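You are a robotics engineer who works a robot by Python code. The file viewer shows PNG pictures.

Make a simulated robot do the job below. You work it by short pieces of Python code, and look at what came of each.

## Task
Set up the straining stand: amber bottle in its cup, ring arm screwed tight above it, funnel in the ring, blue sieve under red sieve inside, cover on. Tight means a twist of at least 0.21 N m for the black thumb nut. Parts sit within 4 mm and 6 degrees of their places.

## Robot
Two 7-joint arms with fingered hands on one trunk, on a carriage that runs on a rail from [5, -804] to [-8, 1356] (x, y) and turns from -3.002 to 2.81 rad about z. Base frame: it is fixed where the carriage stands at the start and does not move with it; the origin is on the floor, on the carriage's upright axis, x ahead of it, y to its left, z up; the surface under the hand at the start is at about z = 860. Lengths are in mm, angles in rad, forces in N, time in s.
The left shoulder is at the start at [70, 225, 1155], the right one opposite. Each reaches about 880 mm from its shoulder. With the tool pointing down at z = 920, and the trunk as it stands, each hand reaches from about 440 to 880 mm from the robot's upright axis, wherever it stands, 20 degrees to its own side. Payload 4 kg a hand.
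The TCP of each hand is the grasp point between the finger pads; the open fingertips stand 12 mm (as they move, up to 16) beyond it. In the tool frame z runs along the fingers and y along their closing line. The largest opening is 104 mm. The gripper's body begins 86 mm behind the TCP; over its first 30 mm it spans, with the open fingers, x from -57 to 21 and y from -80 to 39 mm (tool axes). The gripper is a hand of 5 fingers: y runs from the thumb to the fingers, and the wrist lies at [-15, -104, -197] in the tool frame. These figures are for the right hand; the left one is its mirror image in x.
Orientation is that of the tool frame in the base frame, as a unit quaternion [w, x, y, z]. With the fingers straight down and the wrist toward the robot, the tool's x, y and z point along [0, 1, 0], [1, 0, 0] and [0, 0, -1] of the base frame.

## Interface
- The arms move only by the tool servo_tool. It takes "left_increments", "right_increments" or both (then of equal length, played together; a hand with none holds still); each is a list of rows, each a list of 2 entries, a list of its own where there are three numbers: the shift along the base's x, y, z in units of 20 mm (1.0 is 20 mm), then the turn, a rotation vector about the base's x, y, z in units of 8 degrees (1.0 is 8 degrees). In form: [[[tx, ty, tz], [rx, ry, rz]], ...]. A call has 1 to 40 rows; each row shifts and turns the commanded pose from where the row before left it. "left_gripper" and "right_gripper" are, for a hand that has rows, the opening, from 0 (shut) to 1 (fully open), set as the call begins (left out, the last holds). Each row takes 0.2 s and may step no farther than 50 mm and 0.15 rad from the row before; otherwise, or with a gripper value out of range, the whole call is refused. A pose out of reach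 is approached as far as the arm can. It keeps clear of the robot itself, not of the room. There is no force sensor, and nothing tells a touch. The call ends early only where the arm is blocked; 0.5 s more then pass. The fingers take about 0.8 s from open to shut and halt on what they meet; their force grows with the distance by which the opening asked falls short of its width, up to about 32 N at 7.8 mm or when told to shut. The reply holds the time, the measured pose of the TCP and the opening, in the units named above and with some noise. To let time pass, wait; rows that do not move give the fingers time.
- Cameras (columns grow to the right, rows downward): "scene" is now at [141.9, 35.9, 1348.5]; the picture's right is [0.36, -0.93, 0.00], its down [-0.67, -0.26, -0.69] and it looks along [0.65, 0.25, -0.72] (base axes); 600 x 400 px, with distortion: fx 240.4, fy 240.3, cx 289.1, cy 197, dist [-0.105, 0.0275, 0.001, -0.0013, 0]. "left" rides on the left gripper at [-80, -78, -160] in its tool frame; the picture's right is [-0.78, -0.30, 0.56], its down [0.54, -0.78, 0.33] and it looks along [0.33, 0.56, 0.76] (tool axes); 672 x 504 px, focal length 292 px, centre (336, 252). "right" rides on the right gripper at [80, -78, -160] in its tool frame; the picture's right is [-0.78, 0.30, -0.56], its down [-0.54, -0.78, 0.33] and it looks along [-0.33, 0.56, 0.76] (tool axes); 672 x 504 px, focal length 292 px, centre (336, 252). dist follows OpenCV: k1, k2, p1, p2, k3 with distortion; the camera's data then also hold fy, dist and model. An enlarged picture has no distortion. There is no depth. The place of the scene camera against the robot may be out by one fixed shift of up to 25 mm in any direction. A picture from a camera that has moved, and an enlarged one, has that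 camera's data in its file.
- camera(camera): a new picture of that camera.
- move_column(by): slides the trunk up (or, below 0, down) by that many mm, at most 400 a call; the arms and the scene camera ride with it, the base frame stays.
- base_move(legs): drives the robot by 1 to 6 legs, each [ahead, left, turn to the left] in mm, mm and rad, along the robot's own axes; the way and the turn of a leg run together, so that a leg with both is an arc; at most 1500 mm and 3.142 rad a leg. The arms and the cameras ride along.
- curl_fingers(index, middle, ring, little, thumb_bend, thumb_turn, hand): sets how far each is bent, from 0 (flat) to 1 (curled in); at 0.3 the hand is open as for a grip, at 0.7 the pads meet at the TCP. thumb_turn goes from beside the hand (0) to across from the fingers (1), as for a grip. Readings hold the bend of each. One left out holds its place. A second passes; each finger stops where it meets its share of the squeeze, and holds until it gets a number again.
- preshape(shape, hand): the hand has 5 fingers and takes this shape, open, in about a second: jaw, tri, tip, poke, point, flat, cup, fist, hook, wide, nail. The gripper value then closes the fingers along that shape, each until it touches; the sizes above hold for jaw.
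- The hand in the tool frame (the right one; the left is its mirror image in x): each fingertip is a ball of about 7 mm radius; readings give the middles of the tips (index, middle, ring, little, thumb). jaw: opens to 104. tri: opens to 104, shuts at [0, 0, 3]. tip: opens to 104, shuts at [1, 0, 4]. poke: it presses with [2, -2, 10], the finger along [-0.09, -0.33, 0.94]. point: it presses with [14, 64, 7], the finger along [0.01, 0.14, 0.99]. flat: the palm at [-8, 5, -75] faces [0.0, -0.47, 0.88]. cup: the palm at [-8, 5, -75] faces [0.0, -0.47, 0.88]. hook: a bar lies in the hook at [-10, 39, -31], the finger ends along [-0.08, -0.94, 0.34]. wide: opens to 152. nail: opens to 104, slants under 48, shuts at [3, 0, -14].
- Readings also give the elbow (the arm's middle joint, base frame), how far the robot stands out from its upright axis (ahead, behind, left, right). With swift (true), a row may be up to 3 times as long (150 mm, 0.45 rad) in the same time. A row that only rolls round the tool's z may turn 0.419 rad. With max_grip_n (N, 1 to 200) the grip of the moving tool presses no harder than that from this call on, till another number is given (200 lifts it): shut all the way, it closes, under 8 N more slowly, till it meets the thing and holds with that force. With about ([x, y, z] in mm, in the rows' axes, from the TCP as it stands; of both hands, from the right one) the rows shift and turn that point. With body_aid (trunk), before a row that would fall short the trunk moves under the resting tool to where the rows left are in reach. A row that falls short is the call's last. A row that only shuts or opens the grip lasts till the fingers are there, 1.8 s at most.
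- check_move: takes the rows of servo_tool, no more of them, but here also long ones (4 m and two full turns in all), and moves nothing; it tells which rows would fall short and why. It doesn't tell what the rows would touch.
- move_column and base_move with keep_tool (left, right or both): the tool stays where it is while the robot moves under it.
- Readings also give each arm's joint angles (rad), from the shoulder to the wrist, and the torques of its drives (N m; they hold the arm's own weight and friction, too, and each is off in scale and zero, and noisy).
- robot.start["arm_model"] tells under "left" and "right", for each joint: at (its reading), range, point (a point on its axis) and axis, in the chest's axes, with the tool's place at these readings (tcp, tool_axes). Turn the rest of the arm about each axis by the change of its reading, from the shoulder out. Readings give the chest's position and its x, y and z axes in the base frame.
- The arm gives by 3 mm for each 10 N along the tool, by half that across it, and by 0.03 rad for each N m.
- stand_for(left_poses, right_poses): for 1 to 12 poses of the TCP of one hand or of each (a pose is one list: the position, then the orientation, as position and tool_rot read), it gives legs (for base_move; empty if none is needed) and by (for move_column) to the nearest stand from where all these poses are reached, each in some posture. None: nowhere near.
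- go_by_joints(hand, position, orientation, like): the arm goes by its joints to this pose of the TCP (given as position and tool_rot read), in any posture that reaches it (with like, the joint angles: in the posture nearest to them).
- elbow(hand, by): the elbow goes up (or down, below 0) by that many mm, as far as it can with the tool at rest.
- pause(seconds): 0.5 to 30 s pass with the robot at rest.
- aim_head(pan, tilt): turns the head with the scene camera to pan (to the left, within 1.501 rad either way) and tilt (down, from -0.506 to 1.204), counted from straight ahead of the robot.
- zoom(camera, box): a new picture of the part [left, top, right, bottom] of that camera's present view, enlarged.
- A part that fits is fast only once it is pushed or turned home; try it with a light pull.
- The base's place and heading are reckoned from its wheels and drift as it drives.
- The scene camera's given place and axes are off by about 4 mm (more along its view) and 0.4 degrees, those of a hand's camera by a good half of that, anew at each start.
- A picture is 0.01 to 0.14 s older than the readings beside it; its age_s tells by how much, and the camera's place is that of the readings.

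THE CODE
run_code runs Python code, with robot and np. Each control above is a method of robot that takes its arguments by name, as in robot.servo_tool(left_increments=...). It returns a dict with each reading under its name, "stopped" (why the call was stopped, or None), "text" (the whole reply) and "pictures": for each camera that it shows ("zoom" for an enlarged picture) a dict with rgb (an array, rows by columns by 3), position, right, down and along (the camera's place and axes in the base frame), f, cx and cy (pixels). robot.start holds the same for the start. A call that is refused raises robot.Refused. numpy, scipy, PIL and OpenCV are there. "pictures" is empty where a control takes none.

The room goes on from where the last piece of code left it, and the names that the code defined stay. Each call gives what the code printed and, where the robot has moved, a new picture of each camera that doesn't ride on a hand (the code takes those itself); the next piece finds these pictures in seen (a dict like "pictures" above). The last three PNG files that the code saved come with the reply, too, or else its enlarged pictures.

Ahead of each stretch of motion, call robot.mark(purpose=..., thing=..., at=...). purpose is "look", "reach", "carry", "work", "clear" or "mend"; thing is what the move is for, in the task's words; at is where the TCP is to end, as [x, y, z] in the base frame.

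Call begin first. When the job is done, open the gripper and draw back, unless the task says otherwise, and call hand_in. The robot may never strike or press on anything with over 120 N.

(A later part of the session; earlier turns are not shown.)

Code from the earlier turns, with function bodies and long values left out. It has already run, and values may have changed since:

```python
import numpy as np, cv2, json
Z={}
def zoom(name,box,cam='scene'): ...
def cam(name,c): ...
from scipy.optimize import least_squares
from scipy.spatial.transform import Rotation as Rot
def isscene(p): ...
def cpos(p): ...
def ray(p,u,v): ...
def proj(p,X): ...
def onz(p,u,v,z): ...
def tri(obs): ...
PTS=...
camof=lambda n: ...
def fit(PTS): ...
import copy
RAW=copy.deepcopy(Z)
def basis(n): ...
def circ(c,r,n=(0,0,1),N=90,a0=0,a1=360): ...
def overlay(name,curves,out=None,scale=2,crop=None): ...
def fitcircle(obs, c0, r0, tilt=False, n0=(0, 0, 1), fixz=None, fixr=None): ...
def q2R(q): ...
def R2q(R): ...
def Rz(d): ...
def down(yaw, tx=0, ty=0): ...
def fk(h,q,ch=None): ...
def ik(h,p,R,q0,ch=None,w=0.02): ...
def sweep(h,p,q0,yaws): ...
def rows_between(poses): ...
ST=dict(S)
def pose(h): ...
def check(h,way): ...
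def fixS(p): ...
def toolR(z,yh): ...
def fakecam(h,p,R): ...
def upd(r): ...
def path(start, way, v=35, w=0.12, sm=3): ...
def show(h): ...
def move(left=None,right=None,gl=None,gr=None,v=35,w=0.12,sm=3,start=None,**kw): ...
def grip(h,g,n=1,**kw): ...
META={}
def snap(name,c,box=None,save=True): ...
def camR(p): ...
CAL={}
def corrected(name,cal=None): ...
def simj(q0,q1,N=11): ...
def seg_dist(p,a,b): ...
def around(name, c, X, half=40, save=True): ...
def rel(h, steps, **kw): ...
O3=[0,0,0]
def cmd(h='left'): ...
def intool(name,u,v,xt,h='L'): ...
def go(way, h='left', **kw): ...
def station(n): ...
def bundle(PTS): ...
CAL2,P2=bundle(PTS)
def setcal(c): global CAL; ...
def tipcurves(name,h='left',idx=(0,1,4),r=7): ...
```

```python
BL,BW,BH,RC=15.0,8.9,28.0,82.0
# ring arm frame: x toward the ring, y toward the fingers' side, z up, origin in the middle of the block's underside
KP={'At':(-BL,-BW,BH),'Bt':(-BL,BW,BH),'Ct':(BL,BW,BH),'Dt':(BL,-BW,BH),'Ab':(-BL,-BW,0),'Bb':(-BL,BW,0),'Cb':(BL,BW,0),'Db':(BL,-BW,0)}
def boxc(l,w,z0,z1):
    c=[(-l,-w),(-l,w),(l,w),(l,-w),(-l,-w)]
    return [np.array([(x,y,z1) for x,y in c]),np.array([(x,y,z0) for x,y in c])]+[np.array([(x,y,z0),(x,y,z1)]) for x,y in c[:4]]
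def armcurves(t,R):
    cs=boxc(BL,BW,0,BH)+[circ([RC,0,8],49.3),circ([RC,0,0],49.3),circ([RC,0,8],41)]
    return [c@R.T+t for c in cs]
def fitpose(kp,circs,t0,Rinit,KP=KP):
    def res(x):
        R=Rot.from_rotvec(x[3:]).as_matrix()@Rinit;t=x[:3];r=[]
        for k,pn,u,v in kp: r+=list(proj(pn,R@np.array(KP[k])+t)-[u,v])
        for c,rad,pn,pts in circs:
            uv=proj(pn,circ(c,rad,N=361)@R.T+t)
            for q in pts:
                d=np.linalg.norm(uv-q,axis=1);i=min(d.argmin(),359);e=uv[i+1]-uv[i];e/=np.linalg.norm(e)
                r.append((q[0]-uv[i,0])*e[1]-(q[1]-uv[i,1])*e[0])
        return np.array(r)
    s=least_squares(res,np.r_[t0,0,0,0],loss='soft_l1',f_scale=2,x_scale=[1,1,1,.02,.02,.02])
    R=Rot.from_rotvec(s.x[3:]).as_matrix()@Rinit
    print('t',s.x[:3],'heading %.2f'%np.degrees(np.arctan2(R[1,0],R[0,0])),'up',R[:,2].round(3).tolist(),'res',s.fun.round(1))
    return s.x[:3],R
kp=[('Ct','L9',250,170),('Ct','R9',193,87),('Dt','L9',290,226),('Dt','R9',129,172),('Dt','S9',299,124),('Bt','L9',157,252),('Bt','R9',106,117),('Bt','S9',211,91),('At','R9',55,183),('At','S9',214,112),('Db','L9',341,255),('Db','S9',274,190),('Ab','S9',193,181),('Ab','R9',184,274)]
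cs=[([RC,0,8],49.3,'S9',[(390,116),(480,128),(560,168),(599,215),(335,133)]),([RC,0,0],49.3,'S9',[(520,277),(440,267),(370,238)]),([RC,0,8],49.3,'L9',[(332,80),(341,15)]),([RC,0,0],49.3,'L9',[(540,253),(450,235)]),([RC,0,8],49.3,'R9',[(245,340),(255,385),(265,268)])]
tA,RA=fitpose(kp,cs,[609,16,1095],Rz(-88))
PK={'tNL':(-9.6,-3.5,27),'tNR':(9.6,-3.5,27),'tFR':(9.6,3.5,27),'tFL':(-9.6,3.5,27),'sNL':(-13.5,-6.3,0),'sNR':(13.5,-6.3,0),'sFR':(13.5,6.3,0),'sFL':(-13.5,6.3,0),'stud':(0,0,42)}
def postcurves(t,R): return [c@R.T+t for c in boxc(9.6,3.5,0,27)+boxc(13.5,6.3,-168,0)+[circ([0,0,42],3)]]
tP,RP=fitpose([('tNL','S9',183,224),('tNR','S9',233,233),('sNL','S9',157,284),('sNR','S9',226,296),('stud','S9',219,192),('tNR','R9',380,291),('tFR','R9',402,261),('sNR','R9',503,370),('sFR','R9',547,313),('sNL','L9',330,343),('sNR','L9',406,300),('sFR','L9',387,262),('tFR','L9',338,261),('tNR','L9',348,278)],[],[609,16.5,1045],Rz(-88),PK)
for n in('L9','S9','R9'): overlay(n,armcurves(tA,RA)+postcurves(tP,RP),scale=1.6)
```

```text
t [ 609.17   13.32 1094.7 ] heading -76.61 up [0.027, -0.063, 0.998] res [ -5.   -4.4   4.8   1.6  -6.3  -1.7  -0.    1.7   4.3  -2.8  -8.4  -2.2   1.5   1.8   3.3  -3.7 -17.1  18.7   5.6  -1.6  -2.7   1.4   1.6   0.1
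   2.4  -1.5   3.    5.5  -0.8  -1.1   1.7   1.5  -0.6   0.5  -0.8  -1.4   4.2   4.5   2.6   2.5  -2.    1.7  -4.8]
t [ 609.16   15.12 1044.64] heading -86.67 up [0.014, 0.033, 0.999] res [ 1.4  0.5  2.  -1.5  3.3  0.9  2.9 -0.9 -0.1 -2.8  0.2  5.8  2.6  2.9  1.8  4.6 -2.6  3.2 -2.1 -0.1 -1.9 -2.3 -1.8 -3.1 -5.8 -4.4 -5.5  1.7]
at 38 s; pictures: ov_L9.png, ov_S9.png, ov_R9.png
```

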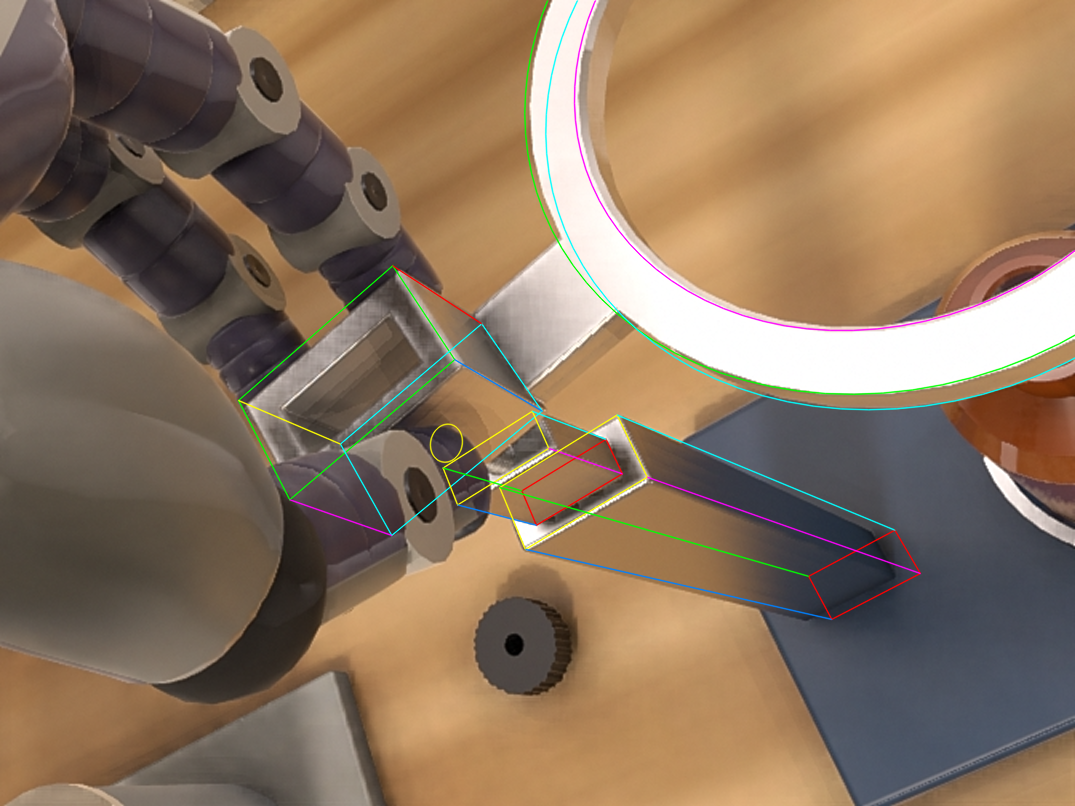

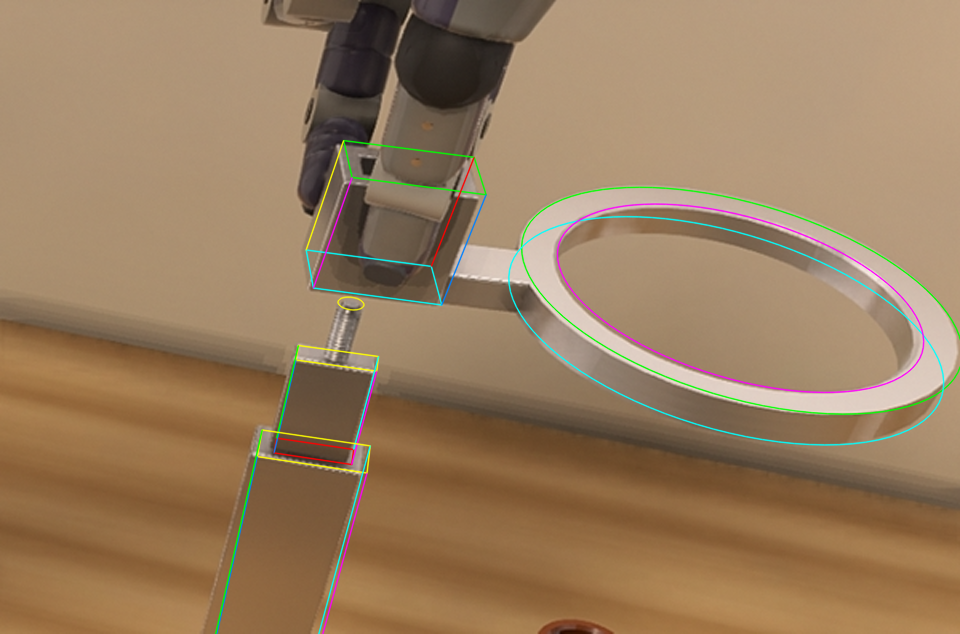

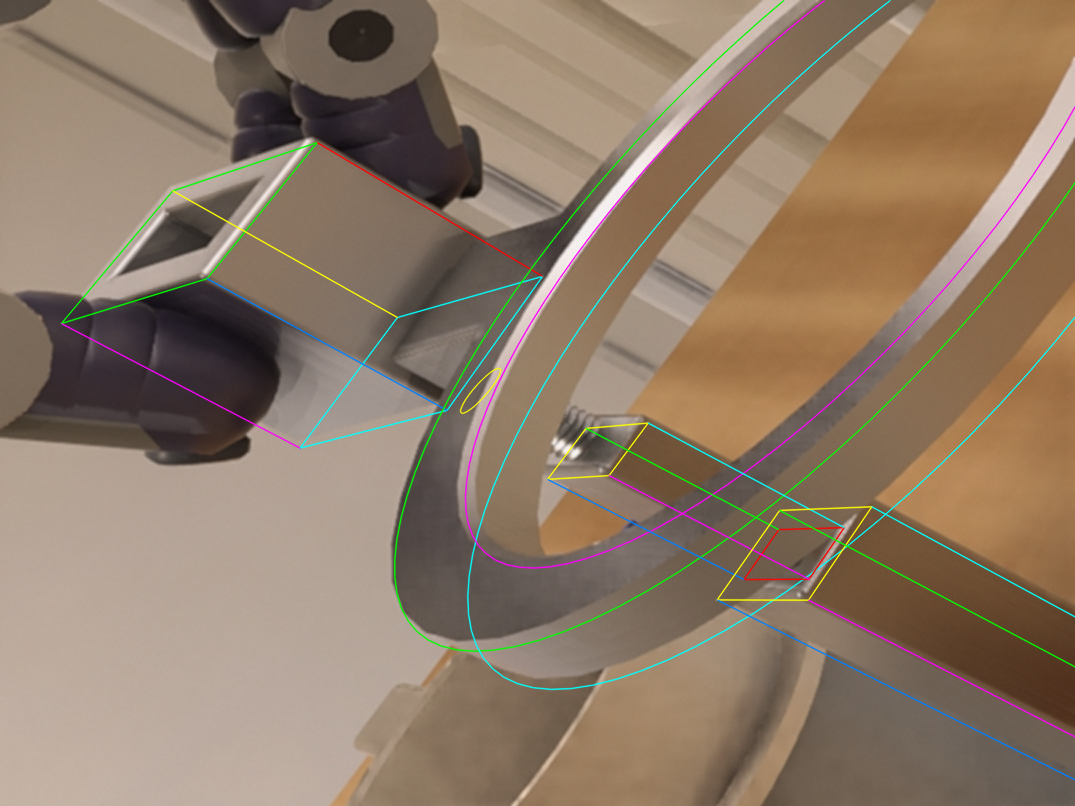

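```python
def fitboth(kp,circs,pk,t0,Rinit,tP0=(609.2,16.4,1044.8),head=-87.8):
    pics=sorted({k[1] for k in kp}|{k[1] for k in pk});RPo=Rz(head)
    def res(x):
        R=Rot.from_rotvec(x[3:6]).as_matrix()@Rinit;t=x[:3];sh=dict(zip(pics,x[6:].reshape(-1,2)));r=[]
        for k,pn,u,v in kp: r+=list(proj(pn,R@np.array(KP[k])+t)+sh[pn]-[u,v])
        for k,pn,u,v in pk: r+=list(proj(pn,RPo@np.array(PK[k])+tP0)+sh[pn]-[u,v])
        for c,rad,pn,pts in circs:
            uv=proj(pn,circ(c,rad,N=361)@R.T+t)+sh[pn]
            for q in pts:
                d=np.linalg.norm(uv-q,axis=1);i=min(d.argmin(),359);e=uv[i+1]-uv[i];e/=np.linalg.norm(e)
                r.append(0.7*((q[0]-uv[i,0])*e[1]-(q[1]-uv[i,1])*e[0]))
        return np.r_[r,x[6:]/10]
    s=least_squares(res,np.r_[t0,0,0,0,np.zeros(2*len(pics))],loss='soft_l1',f_scale=2,x_scale=np.r_[1,1,1,.02,.02,.02,np.ones(2*len(pics))*4])
    R=Rot.from_rotvec(s.x[3:6]).as_matrix()@Rinit
    print('t',s.x[:3],'rel',s.x[:3]-tP0,'heading %.2f'%np.degrees(np.arctan2(R[1,0],R[0,0])),'up',R[:,2].round(3).tolist(),dict(zip(pics,s.x[6:].reshape(-1,2).round(1).tolist())),'res',s.fun.round(1))
    return s.x[:3],R
pk=[('tNL','S9',183,224),('tNR','S9',233,233),('sNL','S9',157,284),('sNR','S9',226,296),('stud','S9',219,192),('tNR','R9',380,291),('tFR','R9',402,261),('sNR','R9',503,370),('sFR','R9',547,313),('sNL','L9',330,343),('sNR','L9',406,300),('sFR','L9',387,262),('tFR','L9',338,261),('tNR','L9',348,278)]
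BL=14.6
KP={'At':(-BL,-BW,BH),'Bt':(-BL,BW,BH),'Ct':(BL,BW,BH),'Dt':(BL,-BW,BH),'Ab':(-BL,-BW,0),'Bb':(-BL,BW,0),'Cb':(BL,BW,0),'Db':(BL,-BW,0)}
kp=[k for k in kp if k[:2]!=('At','R9')]
tA,RA=fitboth(kp,cs,pk,tA,RA)
TP=np.array([609.2,16.4,1044.8]);RPo=Rz(-87.8)
p,R=pose('left');Rfix=RPo@RA.T
pn=np.r_[TP[:2],1090]+Rfix@(p-tA);dr=Rot.from_matrix(Rfix).as_rotvec(degrees=True)
print('shift',pn-p,'turn',dr)
rel('left',[(pn-p,dr,4)])
print(ST['left_fingertips'],cmd(),'wanted',pn)
around('L10','left',[609,0,1085],85);around('S10','scene',[609,-10,1085],34);around('R10','right',[609,0,1085],42);
```

```text
t [ 608.62   13.7  1094.59] rel [-0.58 -2.7  49.79] heading -76.20 up [0.023, -0.058, 0.998] {'L9': [6.4, -1.3], 'R9': [0.6, -5.8], 'S9': [-0.9, 0.9]} res [-1.3 -1.2  0.6 -1.  -2.1  1.5 -3.7 -0.8  0.8 -1.4 -1.4 -0.4 -0.1 -0.3  1.5 -1.5  4.2  0.7  2.   3.5 -1.5  1.4  1.4  0.8  2.8  3.  -0.5  0.4 -0.4
  0.3 -0.7 -0.4 -1.8  0.4 -0.8 -1.6 -1.1  2.8  1.1 -0.4  0.3  0.2 -4.5 -1.5 -0.9 -0.6  1.1 -0.5  1.8 -1.8  0.4 -3.4  0.5  3.1 -0.4 -0.7  1.  -0.1
  0.4  0.3  0.1  0.1 -0.1  0.5  1.6  0.3 -0.4 -0.6 -1.1  0.6 -0.1  0.1 -0.6 -0.1  0.1]
shift [ 0.88  3.49 -4.74] turn [ -3.47  -1.   -11.61]
left [ 611.5   20.4 1108.4] yaw -9.8 z [0.012, -0.061, -0.998] w 10.4 q [1.787, 0.426, -1.419, 1.593, 1.237, -1.408, 1.035] t 39.4
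tq [19.04, -0.7, 7.06, 0.91, -0.86, 0.63, 0.34]
[[-7.9, 13.8, 3.9], [10.5, 11.9, 4.4], [25.6, -4.1, -64.6], [36.5, -4.9, -70.6], [-1.2, -13.5, 3.7]] [ 610.29   20.52 1109.53] wanted [ 611.08   19.89 1108.76]
at 39 s; pictures: scene, L10.png, S10.png, R10.png
```

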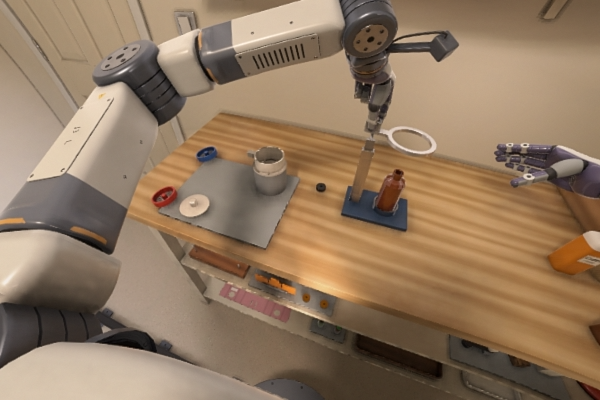

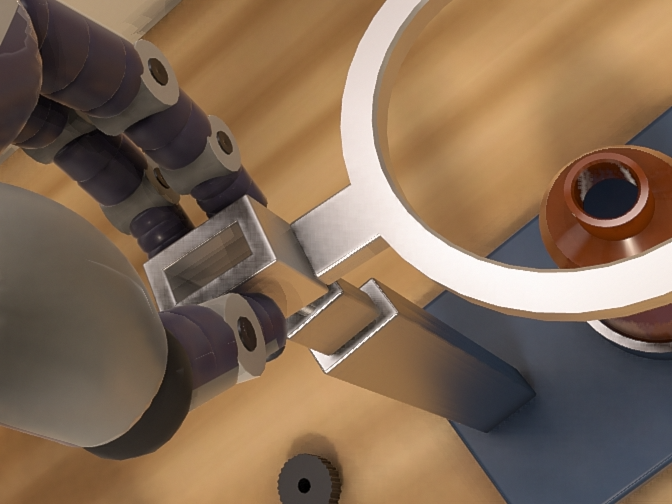

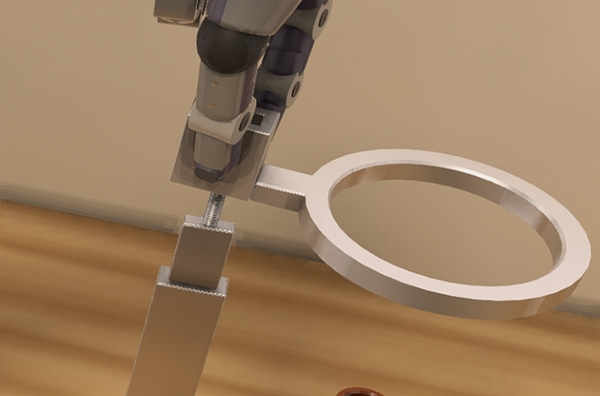

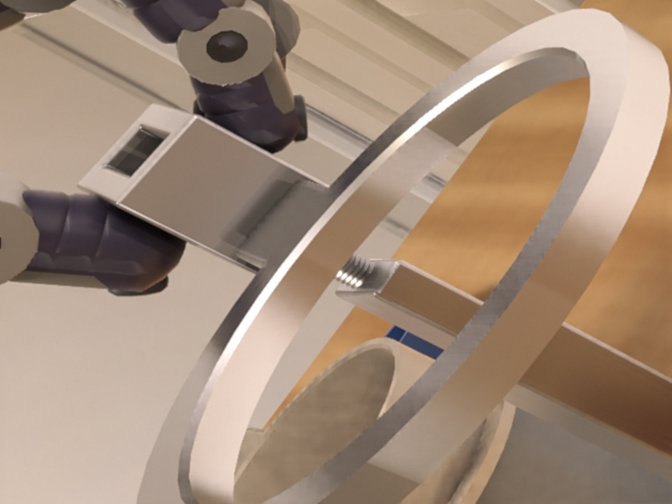

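```python
kp=[('Ct','L10',248,196),('Dt','L10',276,259),('Bt','L10',144,265),('Db','L10',327,289),('Ct','R10',194,117),('Dt','R10',118,204),('Bt','R10',153,104),('At','R10',79,185),('Dt','S10',267,136),('Ct','S10',279,113),('Ab','S10',170,180),('Db','S10',246,200)]
cs=[([RC,0,8],49.3,'S10',[(390,149),(480,165),(560,205),(591,255),(320,168)]),([RC,0,0],49.3,'S10',[(500,318),(410,303),(335,268)]),([RC,0,8],49.3,'L10',[(342,115),(358,50)]),([RC,0,0],49.3,'L10',[(565,320),(470,302)]),([RC,0,8],49.3,'R10',[(150,450),(190,375),(450,82),(560,14)])]
pk=[('tNL','S10',183,224),('tNR','S10',233,233),('sNL','S10',157,284),('sNR','S10',226,296),('tNR','R10',378,294),('tFR','R10',399,262),('tNL','R10',336,292),('sNL','L10',327,373),('sNR','L10',398,312),('sFR','L10',374,280),('tFR','L10',337,283),('tNR','L10',342,291),('tNL','L10',289,336)]
tA,RA=fitboth(kp,cs,pk,tA,RA)
around('L10b','left',[609,0,1085],85)
print('picture change',np.abs(Z['L10b']['rgb'].astype(float)-Z['L10']['rgb']).mean())
overlay('L10b',armcurves(tA,RA)+postcurves(TP,RPo),scale=1.5)
r=robot.camera(camera='left');print(r['text'])
```

```text
t [ 610.47   19.64 1089.4 ] rel [ 1.27  3.24 44.6 ] heading -95.13 up [0.013, -0.025, 1.0] {'L10': [1.3, 1.1], 'R10': [-1.3, -4.9], 'S10': [-0.0, 0.4]} res [ -2.2  -0.7   0.3   0.5   1.9  -1.1   2.4   3.4   3.4  -1.4  -0.8  -1.4   1.    0.2  -1.9   0.9   2.1  -2.6  -0.6  -0.8  -0.4   1.6  -0.1   1.5
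   0.4  -0.1   0.5  -0.2   0.2  -0.8  -1.   -0.1  -1.8   0.9   1.4  -0.3   0.2   1.9  -0.6  -0.9   1.    0.5  -0.4  -1.7  -7.5 -11.7   1.9   0.8
  -0.4   2.1  -0.2   0.9   0.4   0.2   0.8   0.7   2.    1.1   0.7   0.5   1.2   0.2  -0.8   0.8   2.1  -0.4   0.1   0.1  -0.1  -0.5  -0.    0. ]
picture change 3.322562358276644
taken
at 39 s; pictures: L10b.png, ov_L10b.png
```

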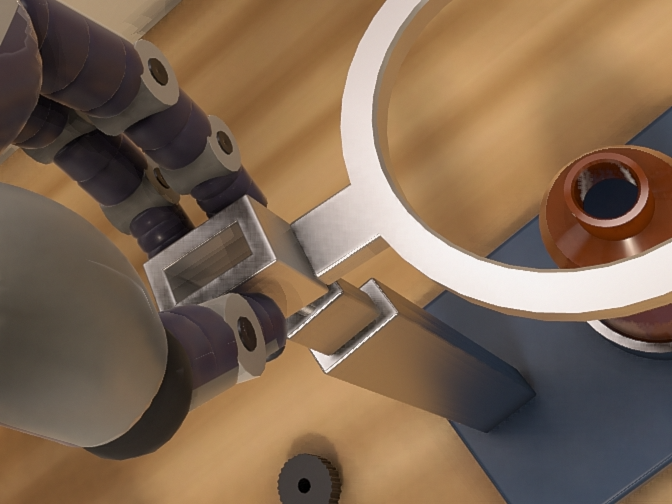

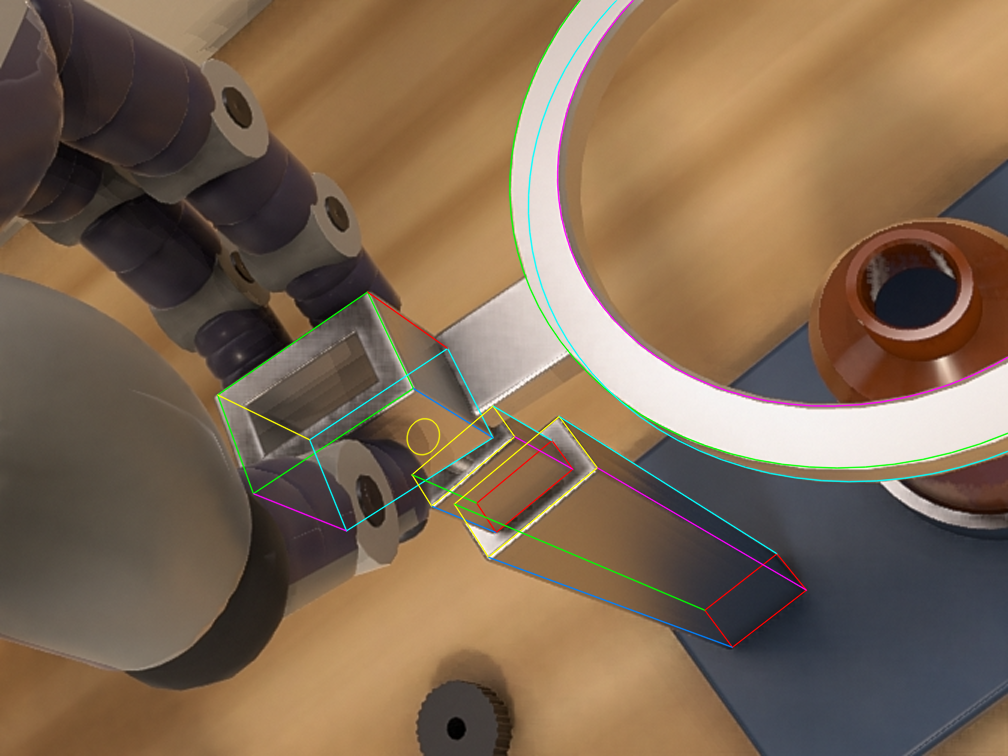

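```python
p,R=pose('left');Rfix=RPo@RA.T
pn=np.r_[TP[:2],1088.5]+Rfix@(p-tA);dr=Rot.from_matrix(Rfix).as_rotvec(degrees=True)
print('shift',pn-p,'turn',dr)
inhand=(R.T@(tA-p),R.T@RA)
rel('left',[(pn-p,dr,5)])
print(ST['left_fingertips'],cmd(),'wanted',pn)
around('L11','left',[609,0,1085],85);around('S11','scene',[609,-10,1085],34);around('R11','right',[609,0,1085],42);
```

```text
shift [-1.68 -2.68 -0.91] turn [-1.37 -0.84  7.32]
left [ 609.9   18.  1107.6] yaw -2.2 z [0.031, -0.081, -0.996] w 10.5 q [1.806, 0.412, -1.447, 1.62, 1.196, -1.447, 1.206] t 40.7
tq [18.3, 0.13, 7.19, 0.35, -0.97, 0.63, 0.34]
[[-7.6, 12.8, 3.5], [11.1, 14.0, 4.5], [25.6, -4.1, -64.6], [36.5, -4.9, -70.6], [1.7, -13.8, 2.7]] [ 609.02   17.6  1108.04] wanted [ 609.82   17.72 1107.49]
at 41 s; pictures: scene, L11.png, S11.png, R11.png
```

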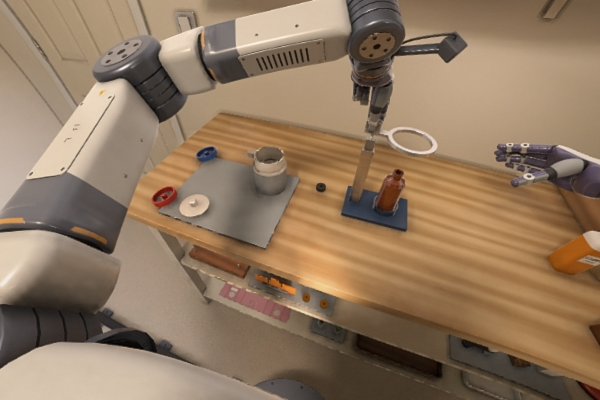

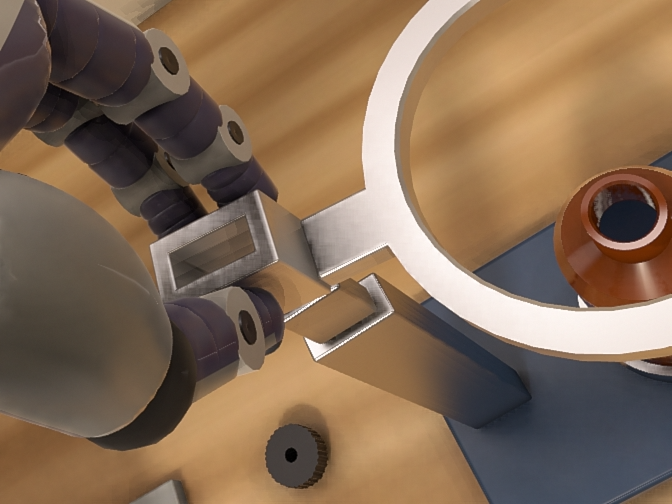

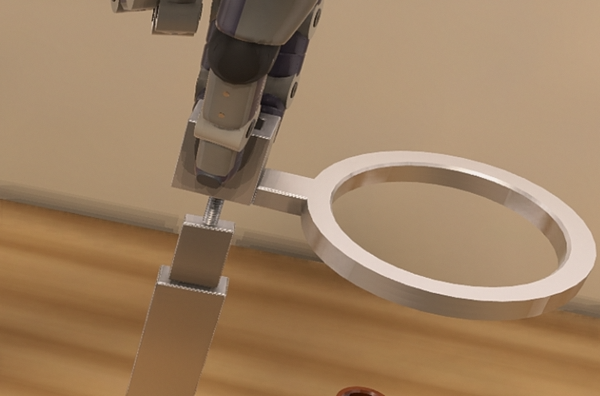

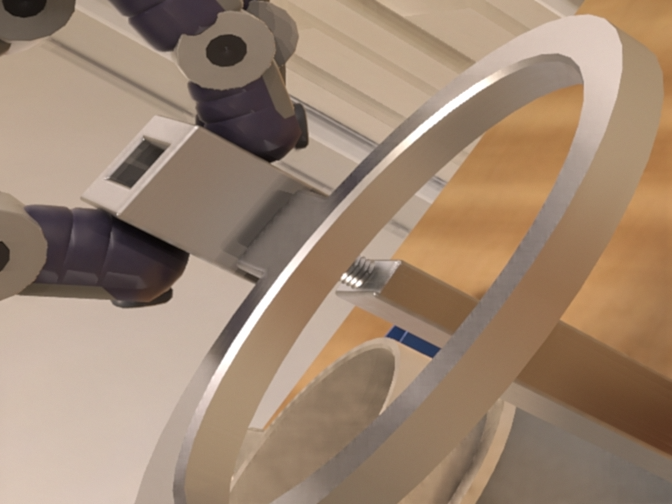

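```python
kp=[('Ct','L11',258,189),('Dt','L11',279,259),('Bt','L11',150,245),('Db','L11',331,289),('Ct','R11',197,126),('Dt','R11',116,214),('Bt','R11',158,116),('At','R11',82,197),('Dt','S11',271,140),('Ct','S11',280,117),('Ab','S11',172,186),('Db','S11',249,204)]
cs=[([RC,0,8],49.3,'S11',[(395,151),(485,166),(565,207),(596,256),(322,171)]),([RC,0,0],49.3,'S11',[(505,320),(415,306),(338,270)]),([RC,0,8],49.3,'L11',[(362,150),(385,62)]),([RC,0,0],49.3,'L11',[(620,362),(500,335)]),([RC,0,8],49.3,'R11',[(147,450),(187,378),(450,85),(560,17)])]
pk=[('tNL','S11',183,224),('tNR','S11',233,233),('sNL','S11',157,284),('sNR','S11',226,296),('tNR','R11',379,292),('tFR','R11',400,261),('tNL','R11',336,291),('sNL','L11',315,361),('sNR','L11',393,309),('sFR','L11',373,274),('tNL','L11',283,322)]
tA,RA=fitboth(kp,cs,pk,tA,RA)
overlay('L11',armcurves(tA,RA)+postcurves(TP,RPo),scale=1.5)
```

```text
t [ 608.46   18.08 1088.15] rel [-0.74  1.68 43.35] heading -95.00 up [0.02, -0.0, 1.0] {'L11': [0.7, -4.3], 'R11': [-0.7, -6.8], 'S11': [0.0, 1.3]} res [-1.2 -0.4 -1.1 -0.3  1.9 -1.4  1.6  3.2  0.2 -0.8  0.4 -1.5 -0.6 -0.6 -1.9  0.4 -0.6 -2.  -0.4 -0.1 -0.2  2.5 -0.1  2.8  0.3 -0.2  0.4 -0.3  0.1
 -0.9 -1.  -0.1 -2.2  1.1  1.  -1.   0.7  1.2 -0.2 -2.4  1.3  1.3  1.  -1.7 -3.9  1.4 -0.7  0.9  2.6  1.9 -0.1 -0.8  0.8  1.  -0.4  0.7 -0.2  2.7
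 -1.2 -0.8  0.3 -1.4  0.1 -0.4 -0.1 -0.7  0.   0.1]
at 41 s; pictures: ov_L11.png
```

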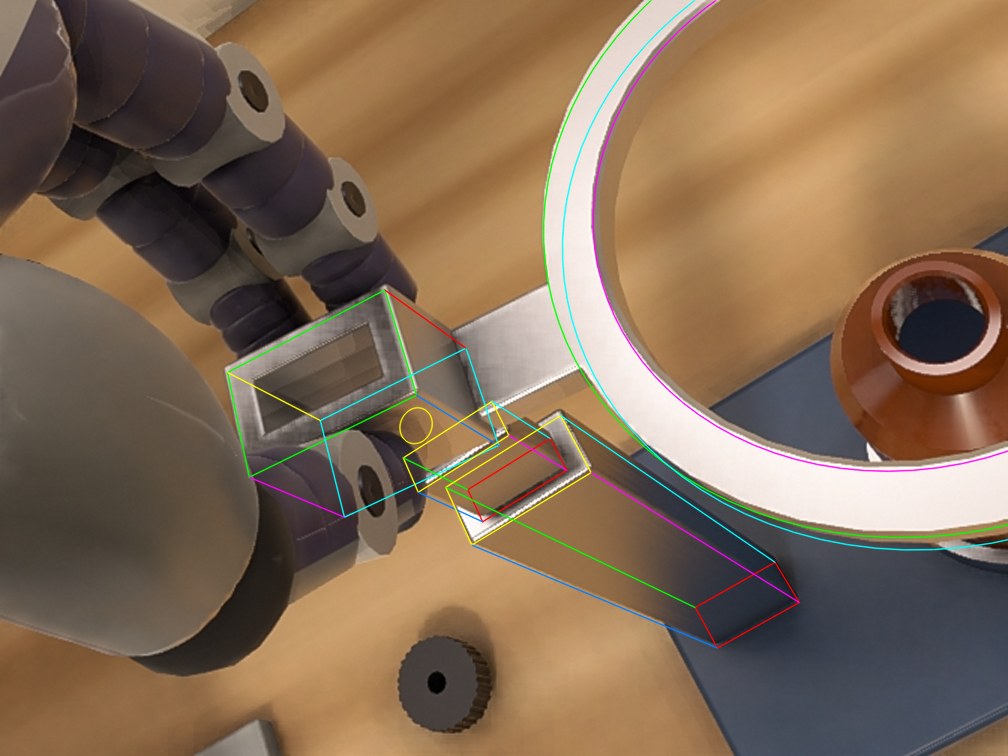

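```python
rel('left',[([0.4,-1.0,-3],[0,-0.8,2],1),([0,-0.3,-10.5],[0,0,2.5],3)])
print(ST['left_fingertips'],cmd())
around('L12','left',[609,0,1075],85);around('S12','scene',[609,-10,1075],34);around('R12','right',[609,0,1075],42);
```

```text
left [ 609.8   16.3 1094.2] yaw 2.0 z [0.056, -0.071, -0.996] w 10.5 q [1.796, 0.394, -1.473, 1.637, 1.14, -1.478, 1.306] t 42.0
tq [17.83, -1.13, 7.08, -0.15, -0.92, 0.48, 0.25]
[[-8.7, 13.5, 2.3], [7.8, 13.9, 4.2], [25.6, -4.1, -64.6], [36.5, -4.9, -70.6], [0.7, -14.2, 3.5]] [ 609.15   16.85 1094.52]
at 42 s; pictures: scene, L12.png, S12.png, R12.png
```

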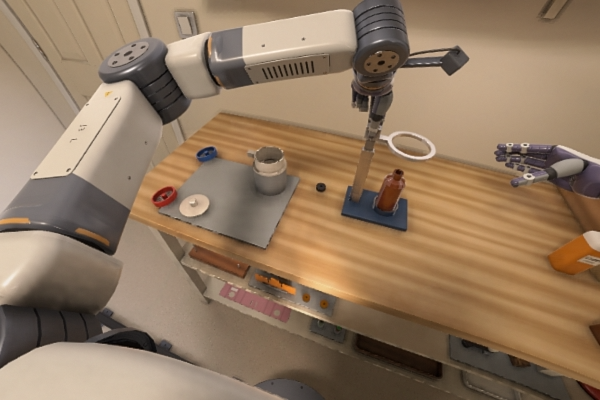

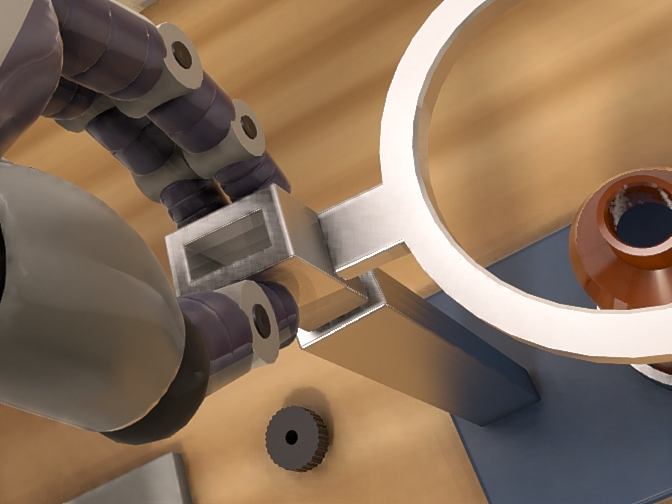

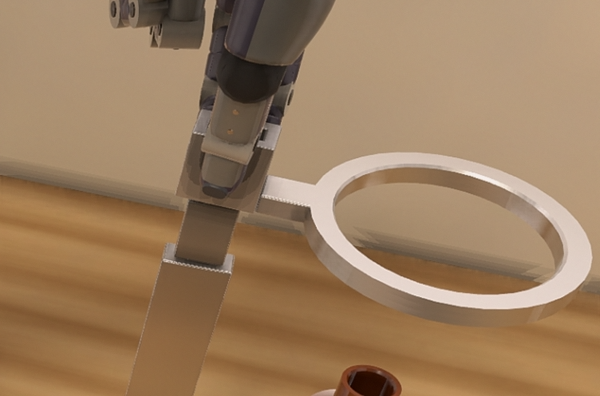

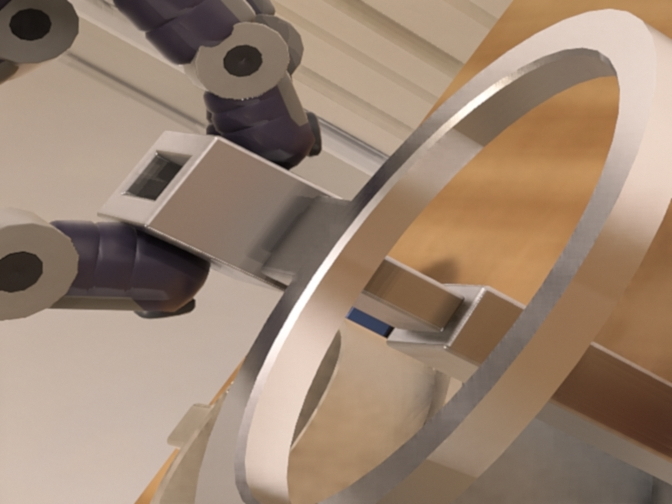

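```python
kp=[('Ct','L12',276,184),('Dt','L12',294,255),('Bt','L12',166,236),('Db','L12',351,288),('Ct','R12',218,138),('Dt','R12',144,226),('Bt','R12',164,132),('At','R12',99,213),('Dt','S12',275,149),('Ct','S12',281,126),('Ab','S12',177,195),('Db','S12',253,212),('At','S12',192,132)]
cs=[([RC,0,8],49.3,'S12',[(395,152),(485,167),(562,208),(592,256),(322,178)]),([RC,0,0],49.3,'S12',[(500,326),(415,313),(340,277)]),([RC,0,8],49.3,'L12',[(380,150),(404,62)]),([RC,0,0],49.3,'L12',[(635,362),(520,337)]),([RC,0,8],49.3,'R12',[(210,450),(243,370),(480,85),(590,14)])]
pk=[('sNL','S12',162,259),('sNR','S12',231,273),('sFR','S12',234,256),('sNR','R12',446,347),('sFR','R12',486,287),('sNL','R12',388,338),('sNL','L12',303,348),('sNR','L12',386,303),('sFR','L12',372,270)]
tA,RA=fitboth(kp,cs,pk,tA,RA)
overlay('L12',armcurves(tA,RA)+postcurves(TP,RPo),scale=1.5)
```

```text
t [ 608.64   15.86 1075.15] rel [-0.56 -0.54 30.35] heading -91.44 up [-0.006, -0.02, 1.0] {'L12': [5.7, -4.2], 'R12': [-2.1, -5.8], 'S12': [-0.8, -0.2]} res [-1.1 -0.5  1.6 -0.2  2.   0.8 -2.  -0.   1.  -0.9  2.4 -0.6  1.3  0.1 -4.   2.5  0.2 -0.4  0.6 -0.7 -0.8  1.1 -0.3  1.7  3.1 -0.8  0.2  0.2 -0.5
 -0.9 -0.7 -1.2  0.6 -0.8 -0.1  0.5 -0.4  3.7 -0.1 -0.   2.   0.9 -1.3 -7.4 -0.8 -0.1  0.1  0.4  1.1  0.5  1.1  0.3 -0.9  1.7  1.1  1.8  0.7  0.8
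  4.   0.4  0.6 -0.4 -0.2 -0.6 -0.1 -0. ]
at 42 s; pictures: ov_L12.png
```

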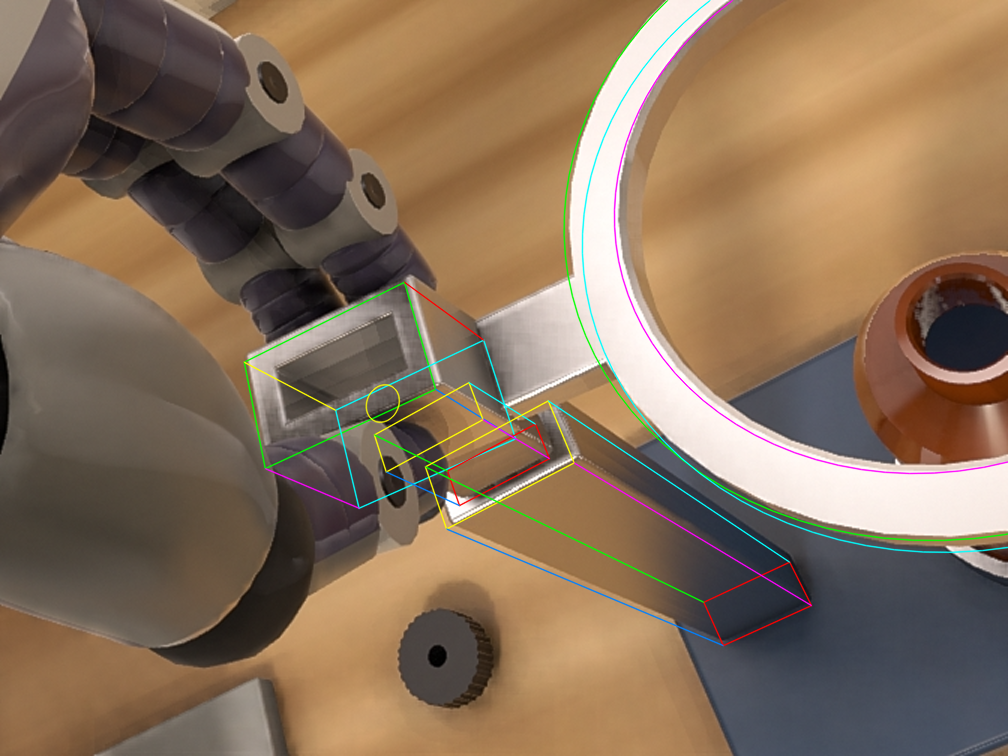

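```python
rel('left',[([0.4,0.6,-1],[-0.8,0,3.6],2),([0,0,-11],O3,4)])
print(ST['left_fingertips'],cmd())
around('L13','left',[609,0,1065],85);around('S13','scene',[609,-10,1065],34);around('R13','right',[609,0,1065],42);
```

```text
left [ 608.9   16.7 1082.5] yaw 5.9 z [0.061, -0.082, -0.995] w 10.5 q [1.778, 0.389, -1.484, 1.653, 1.11, -1.499, 1.391] t 43.6
tq [18.03, 0.13, 6.99, 0.8, -1.01, 0.52, 0.28]
[[-8.7, 13.5, 2.3], [8.6, 12.9, 4.1], [25.6, -4.1, -64.6], [36.5, -4.9, -70.6], [-0.5, -13.6, 2.7]] [ 609.78   17.07 1082.15]
at 44 s; pictures: scene, L13.png, S13.png, R13.png
```

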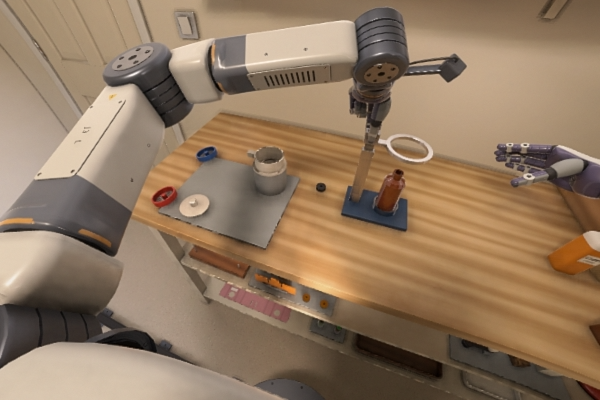

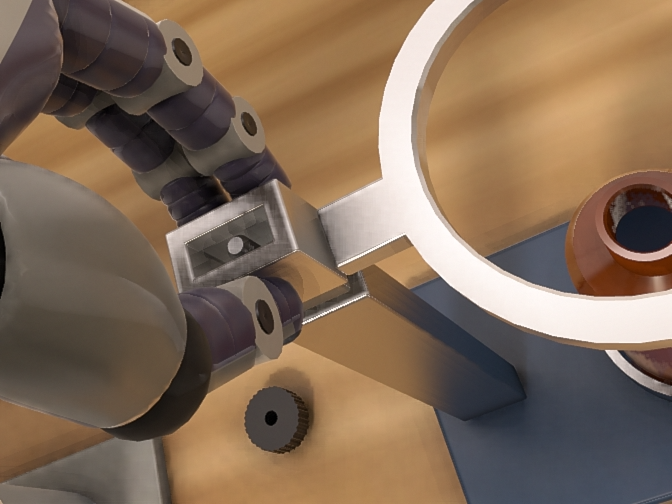

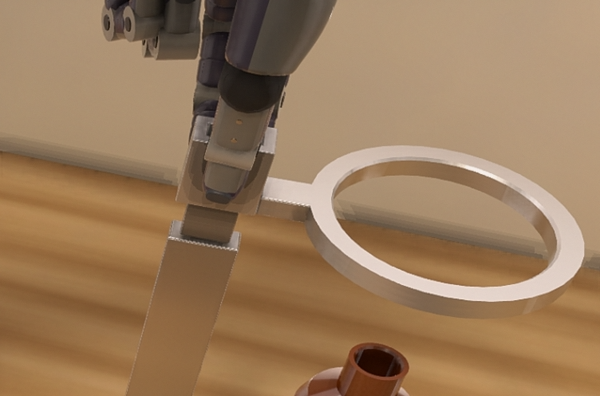

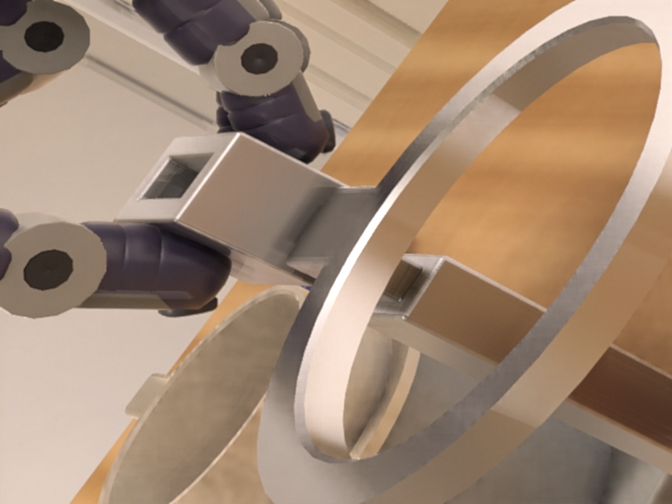

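```python
rel('left',[([-0.4,-0.2,-16],O3,3),([0,0,-4.5],O3,2)])
print(ST['left_fingertips'],cmd())
around('L14','left',[609,0,1055],85);around('S14','scene',[609,-10,1055],34);around('R14','right',[609,0,1055],42);
```

```text
left [ 608.5   18.1 1064.3] yaw 5.8 z [0.058, -0.085, -0.995] w 10.7 q [1.758, 0.396, -1.511, 1.669, 1.087, -1.47, 1.414] t 44.8
tq [15.05, -1.01, 5.18, 0.98, -0.33, 0.14, 0.27]
[[-8.7, 13.5, 2.3], [10.7, 12.7, 4.5], [25.6, -4.1, -64.6], [36.5, -4.9, -70.6], [-0.5, -13.6, 2.7]] [ 609.37   16.79 1061.9 ]
at 45 s; pictures: scene, L14.png, S14.png, R14.png
```

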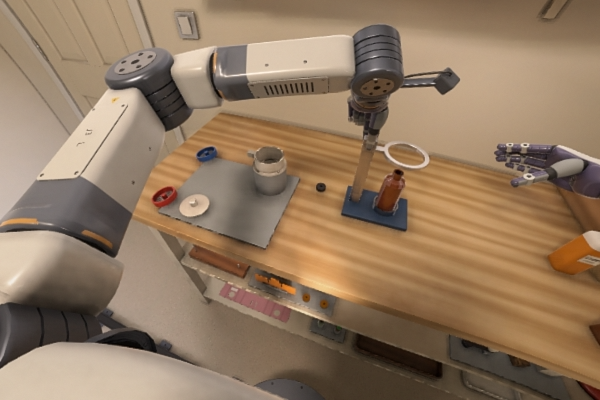

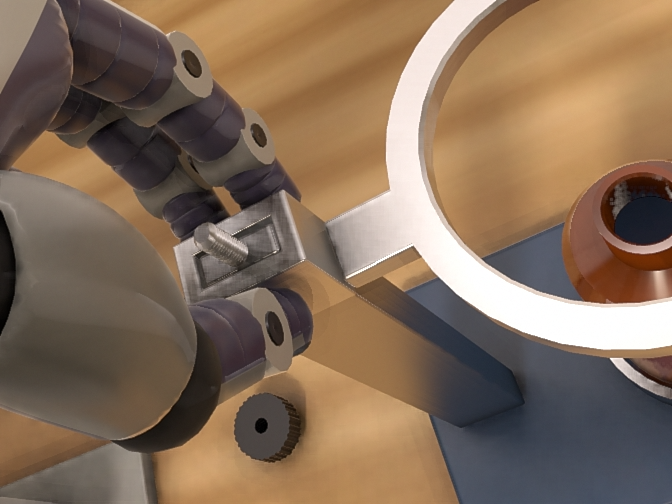

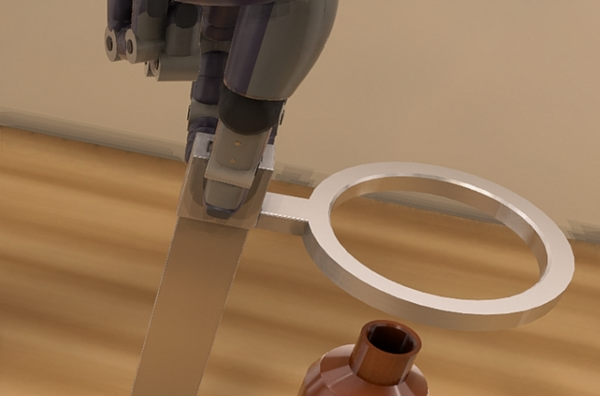

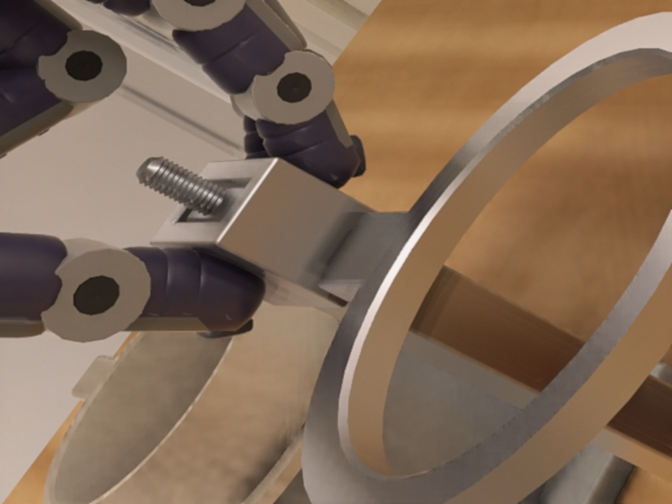

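```python
robot.mark(purpose='clear',thing='ring arm',at=[612,60,1090])
grip('left',0.45)
robot.mark(purpose='reach',thing='black thumb nut',at=[628.8,115.7,876])
go([([610,45,1092],down(0),22),([622,112,1040],down(-20)),([628.8,115.7,960],down(-20)),([628.8,115.7,900],down(-20),25)])
print(ST['left_fingertips'],cmd())
around('L15','left',[628.8,115.7,878],50);around('S15','scene',[609,-30,1055],34);around('R15','right',[609,-20,1055],42);
```

```text
left [ 609.1   15.8 1061.6] yaw 5.9 z [0.061, -0.085, -0.995] w 47.1 q [1.756, 0.396, -1.515, 1.672, 1.084, -1.47, 1.419] t 46.3
[[-8.9, 30.5, 4.0], [8.7, 30.4, 4.3], [25.3, -6.4, -56.1], [35.9, -7.5, -61.3], [0.1, -31.0, 3.3]] [0.52, 0.52, 0.95, 0.96, 0.51, 1.0]
left [628.7 116.  898.7] yaw -20.0 z [-0.004, 0.002, -1.0] w 47.1 q [1.461, 0.67, -1.59, 1.663, 1.033, -1.005, 0.796] t 49.4
[[-8.9, 30.5, 4.0], [8.7, 30.4, 4.3], [24.6, -6.7, -55.5], [35.9, -7.5, -61.3], [0.1, -31.0, 3.3]] [628.84 115.56 900.17]
at 49 s; pictures: scene, L15.png, S15.png, R15.png
```

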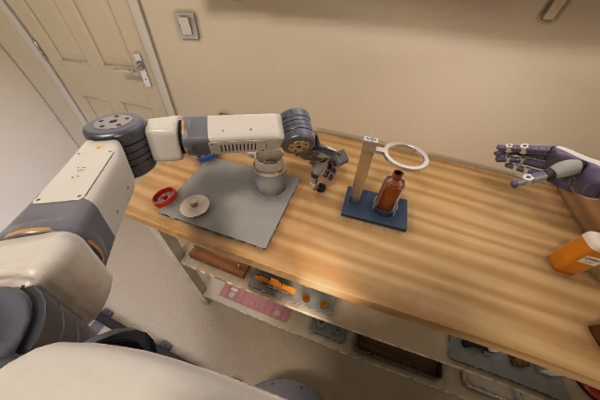

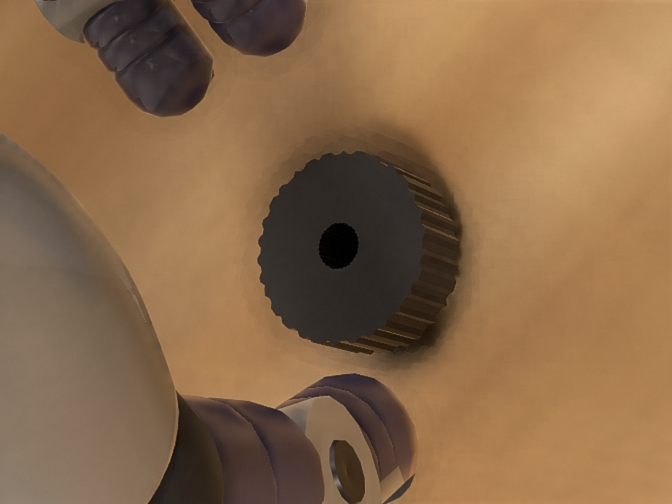

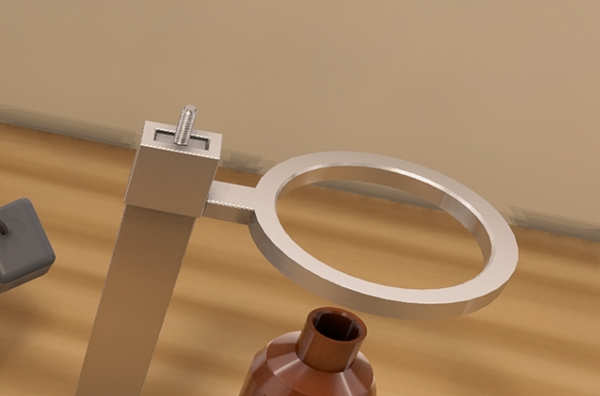

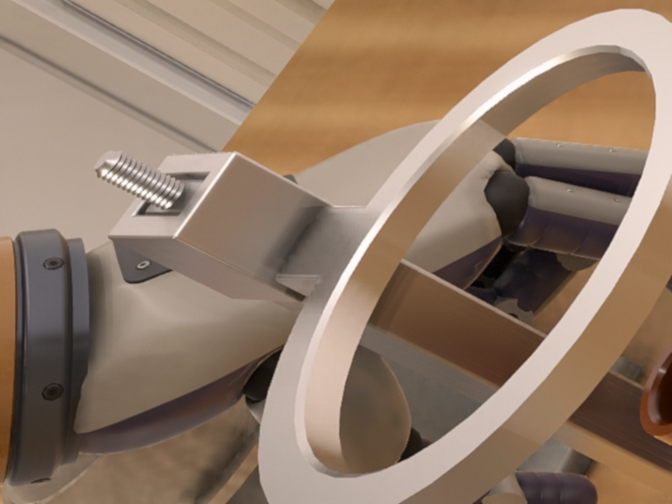

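```python
print(tri(PTS['nut']+[('L15',338.5,245.5)]),tri([('L15',338.5,245.5),('h',66.5,99),('Rb',290,210)]))
nt=fitcircle({'L15':[(258,255),(350,152),(424,235),(330,343),(280,186),(405,310),(403,178),(275,318)]},[628.8,115.7,878],14,fixz=878)
nb=fitcircle({'L15':[(462,245),(455,290),(425,337),(385,353),(450,200)]},[628.8,115.7,865],14,fixr=nt[1])
print('stud',tri([('S15',190,108),('R15',104,164)]))
kp=[('Ct','R15',234,154),('Dt','R15',175,238),('Bt','R15',167,157),('At','R15',110,238),('Dt','S15',219,158),('Ct','S15',222,135),('Ab','S15',125,204),('Db','S15',198,217),('At','S15',140,145),('Bt','S15',146,121)]
cs=[([RC,0,8],49.3,'S15',[(335,151),(420,167),(490,206),(518,252),(268,178)]),([RC,0,0],49.3,'S15',[(420,318),(345,305),(275,265)]),([RC,0,8],49.3,'R15',[(259,460),(290,335),(480,90),(600,12)])]
tA,RA=fitboth(kp,cs,[('stud','S15',190,108),('stud','R15',104,164)],[609,16,1045],RPo)
```

```text
(array([629.04, 115.47, 877.79]), array([1.27, 0.27, 0.18, 0.84, 1.1 , 0.74])) (array([629.22, 115.4 , 877.86]), array([0.59, 0.29, 0.33]))
c [629.33 115.01 878.  ] r 14.22 n [0. 0. 1.] tilt 0.0 rms 0.27
c [626.25 112.94 873.36] r 14.22 n [0. 0. 1.] tilt 0.0 rms 0.15
stud (array([ 609.37,   16.58, 1087.06]), array([0.43, 0.43]))
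t [ 609.2    16.79 1045.19] rel [0.   0.39 0.39] heading -86.07 up [0.011, -0.018, 1.0] {'R15': [-2.5, -3.5], 'S15': [-0.1, 1.0]} res [ 1.6 -0.7 -0.9 -0.2  1.7  0.5 -2.1  0.3  0.1  0.1 -0.9 -1.  -0.5  0.4  0.5  1.3  1.8 -0.7 -0.4 -0.2  0.3  0.6 -0.3 -0.2 -0.2  0.9  0.9  0.5  4.4
  1.   0.5  1.1 -0.  -0.6  1.7 -1.4 -0.2 -0.4 -0.   0.1]
at 49 s; pictures: none, as the robot has not moved
```

```python
for z in (863,864,865,866,867):
    uv=proj('L15',circ([629.33,115.01,z],14.22,N=361));print(z,uv[:,0].max().round(1),uv[:,1].max().round(1))
robot.mark(purpose='reach',thing='black thumb nut',at=[629.5,115,877])
rel('left',[([0.5,-0.8,-16],O3,2),([0,0,-6.8],O3,2)])
grip('left',0.17,max_grip_n=200)
around('L16','left',[628.8,115.7,875],50);
```

```text
863 471.6 358.6
864 468.6 357.8
865 465.6 357.0
866 462.6 356.2
867 459.6 355.4
left [628.8 116.2 875.1] yaw -20.0 z [-0.004, 0.002, -1.0] w 47.1 q [1.421, 0.665, -1.599, 1.649, 0.993, -0.976, 0.808] t 50.6
tq [17.71, -0.83, 7.26, 2.1, -0.67, 0.65, 0.3]
left [628.7 116.1 875.1] yaw -20.0 z [-0.004, 0.002, -1.0] w 21.0 q [1.421, 0.665, -1.599, 1.649, 0.993, -0.976, 0.808] t 52.0
[[-10.0, 16.1, 3.9], [8.7, 17.3, 4.3], [25.3, -6.6, -60.6], [35.6, -7.9, -65.7], [-1.1, -18.2, 2.3]] [0.64, 0.62, 0.99, 1.0, 0.6, 1.0]
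at 52 s; pictures: scene, L16.png
```

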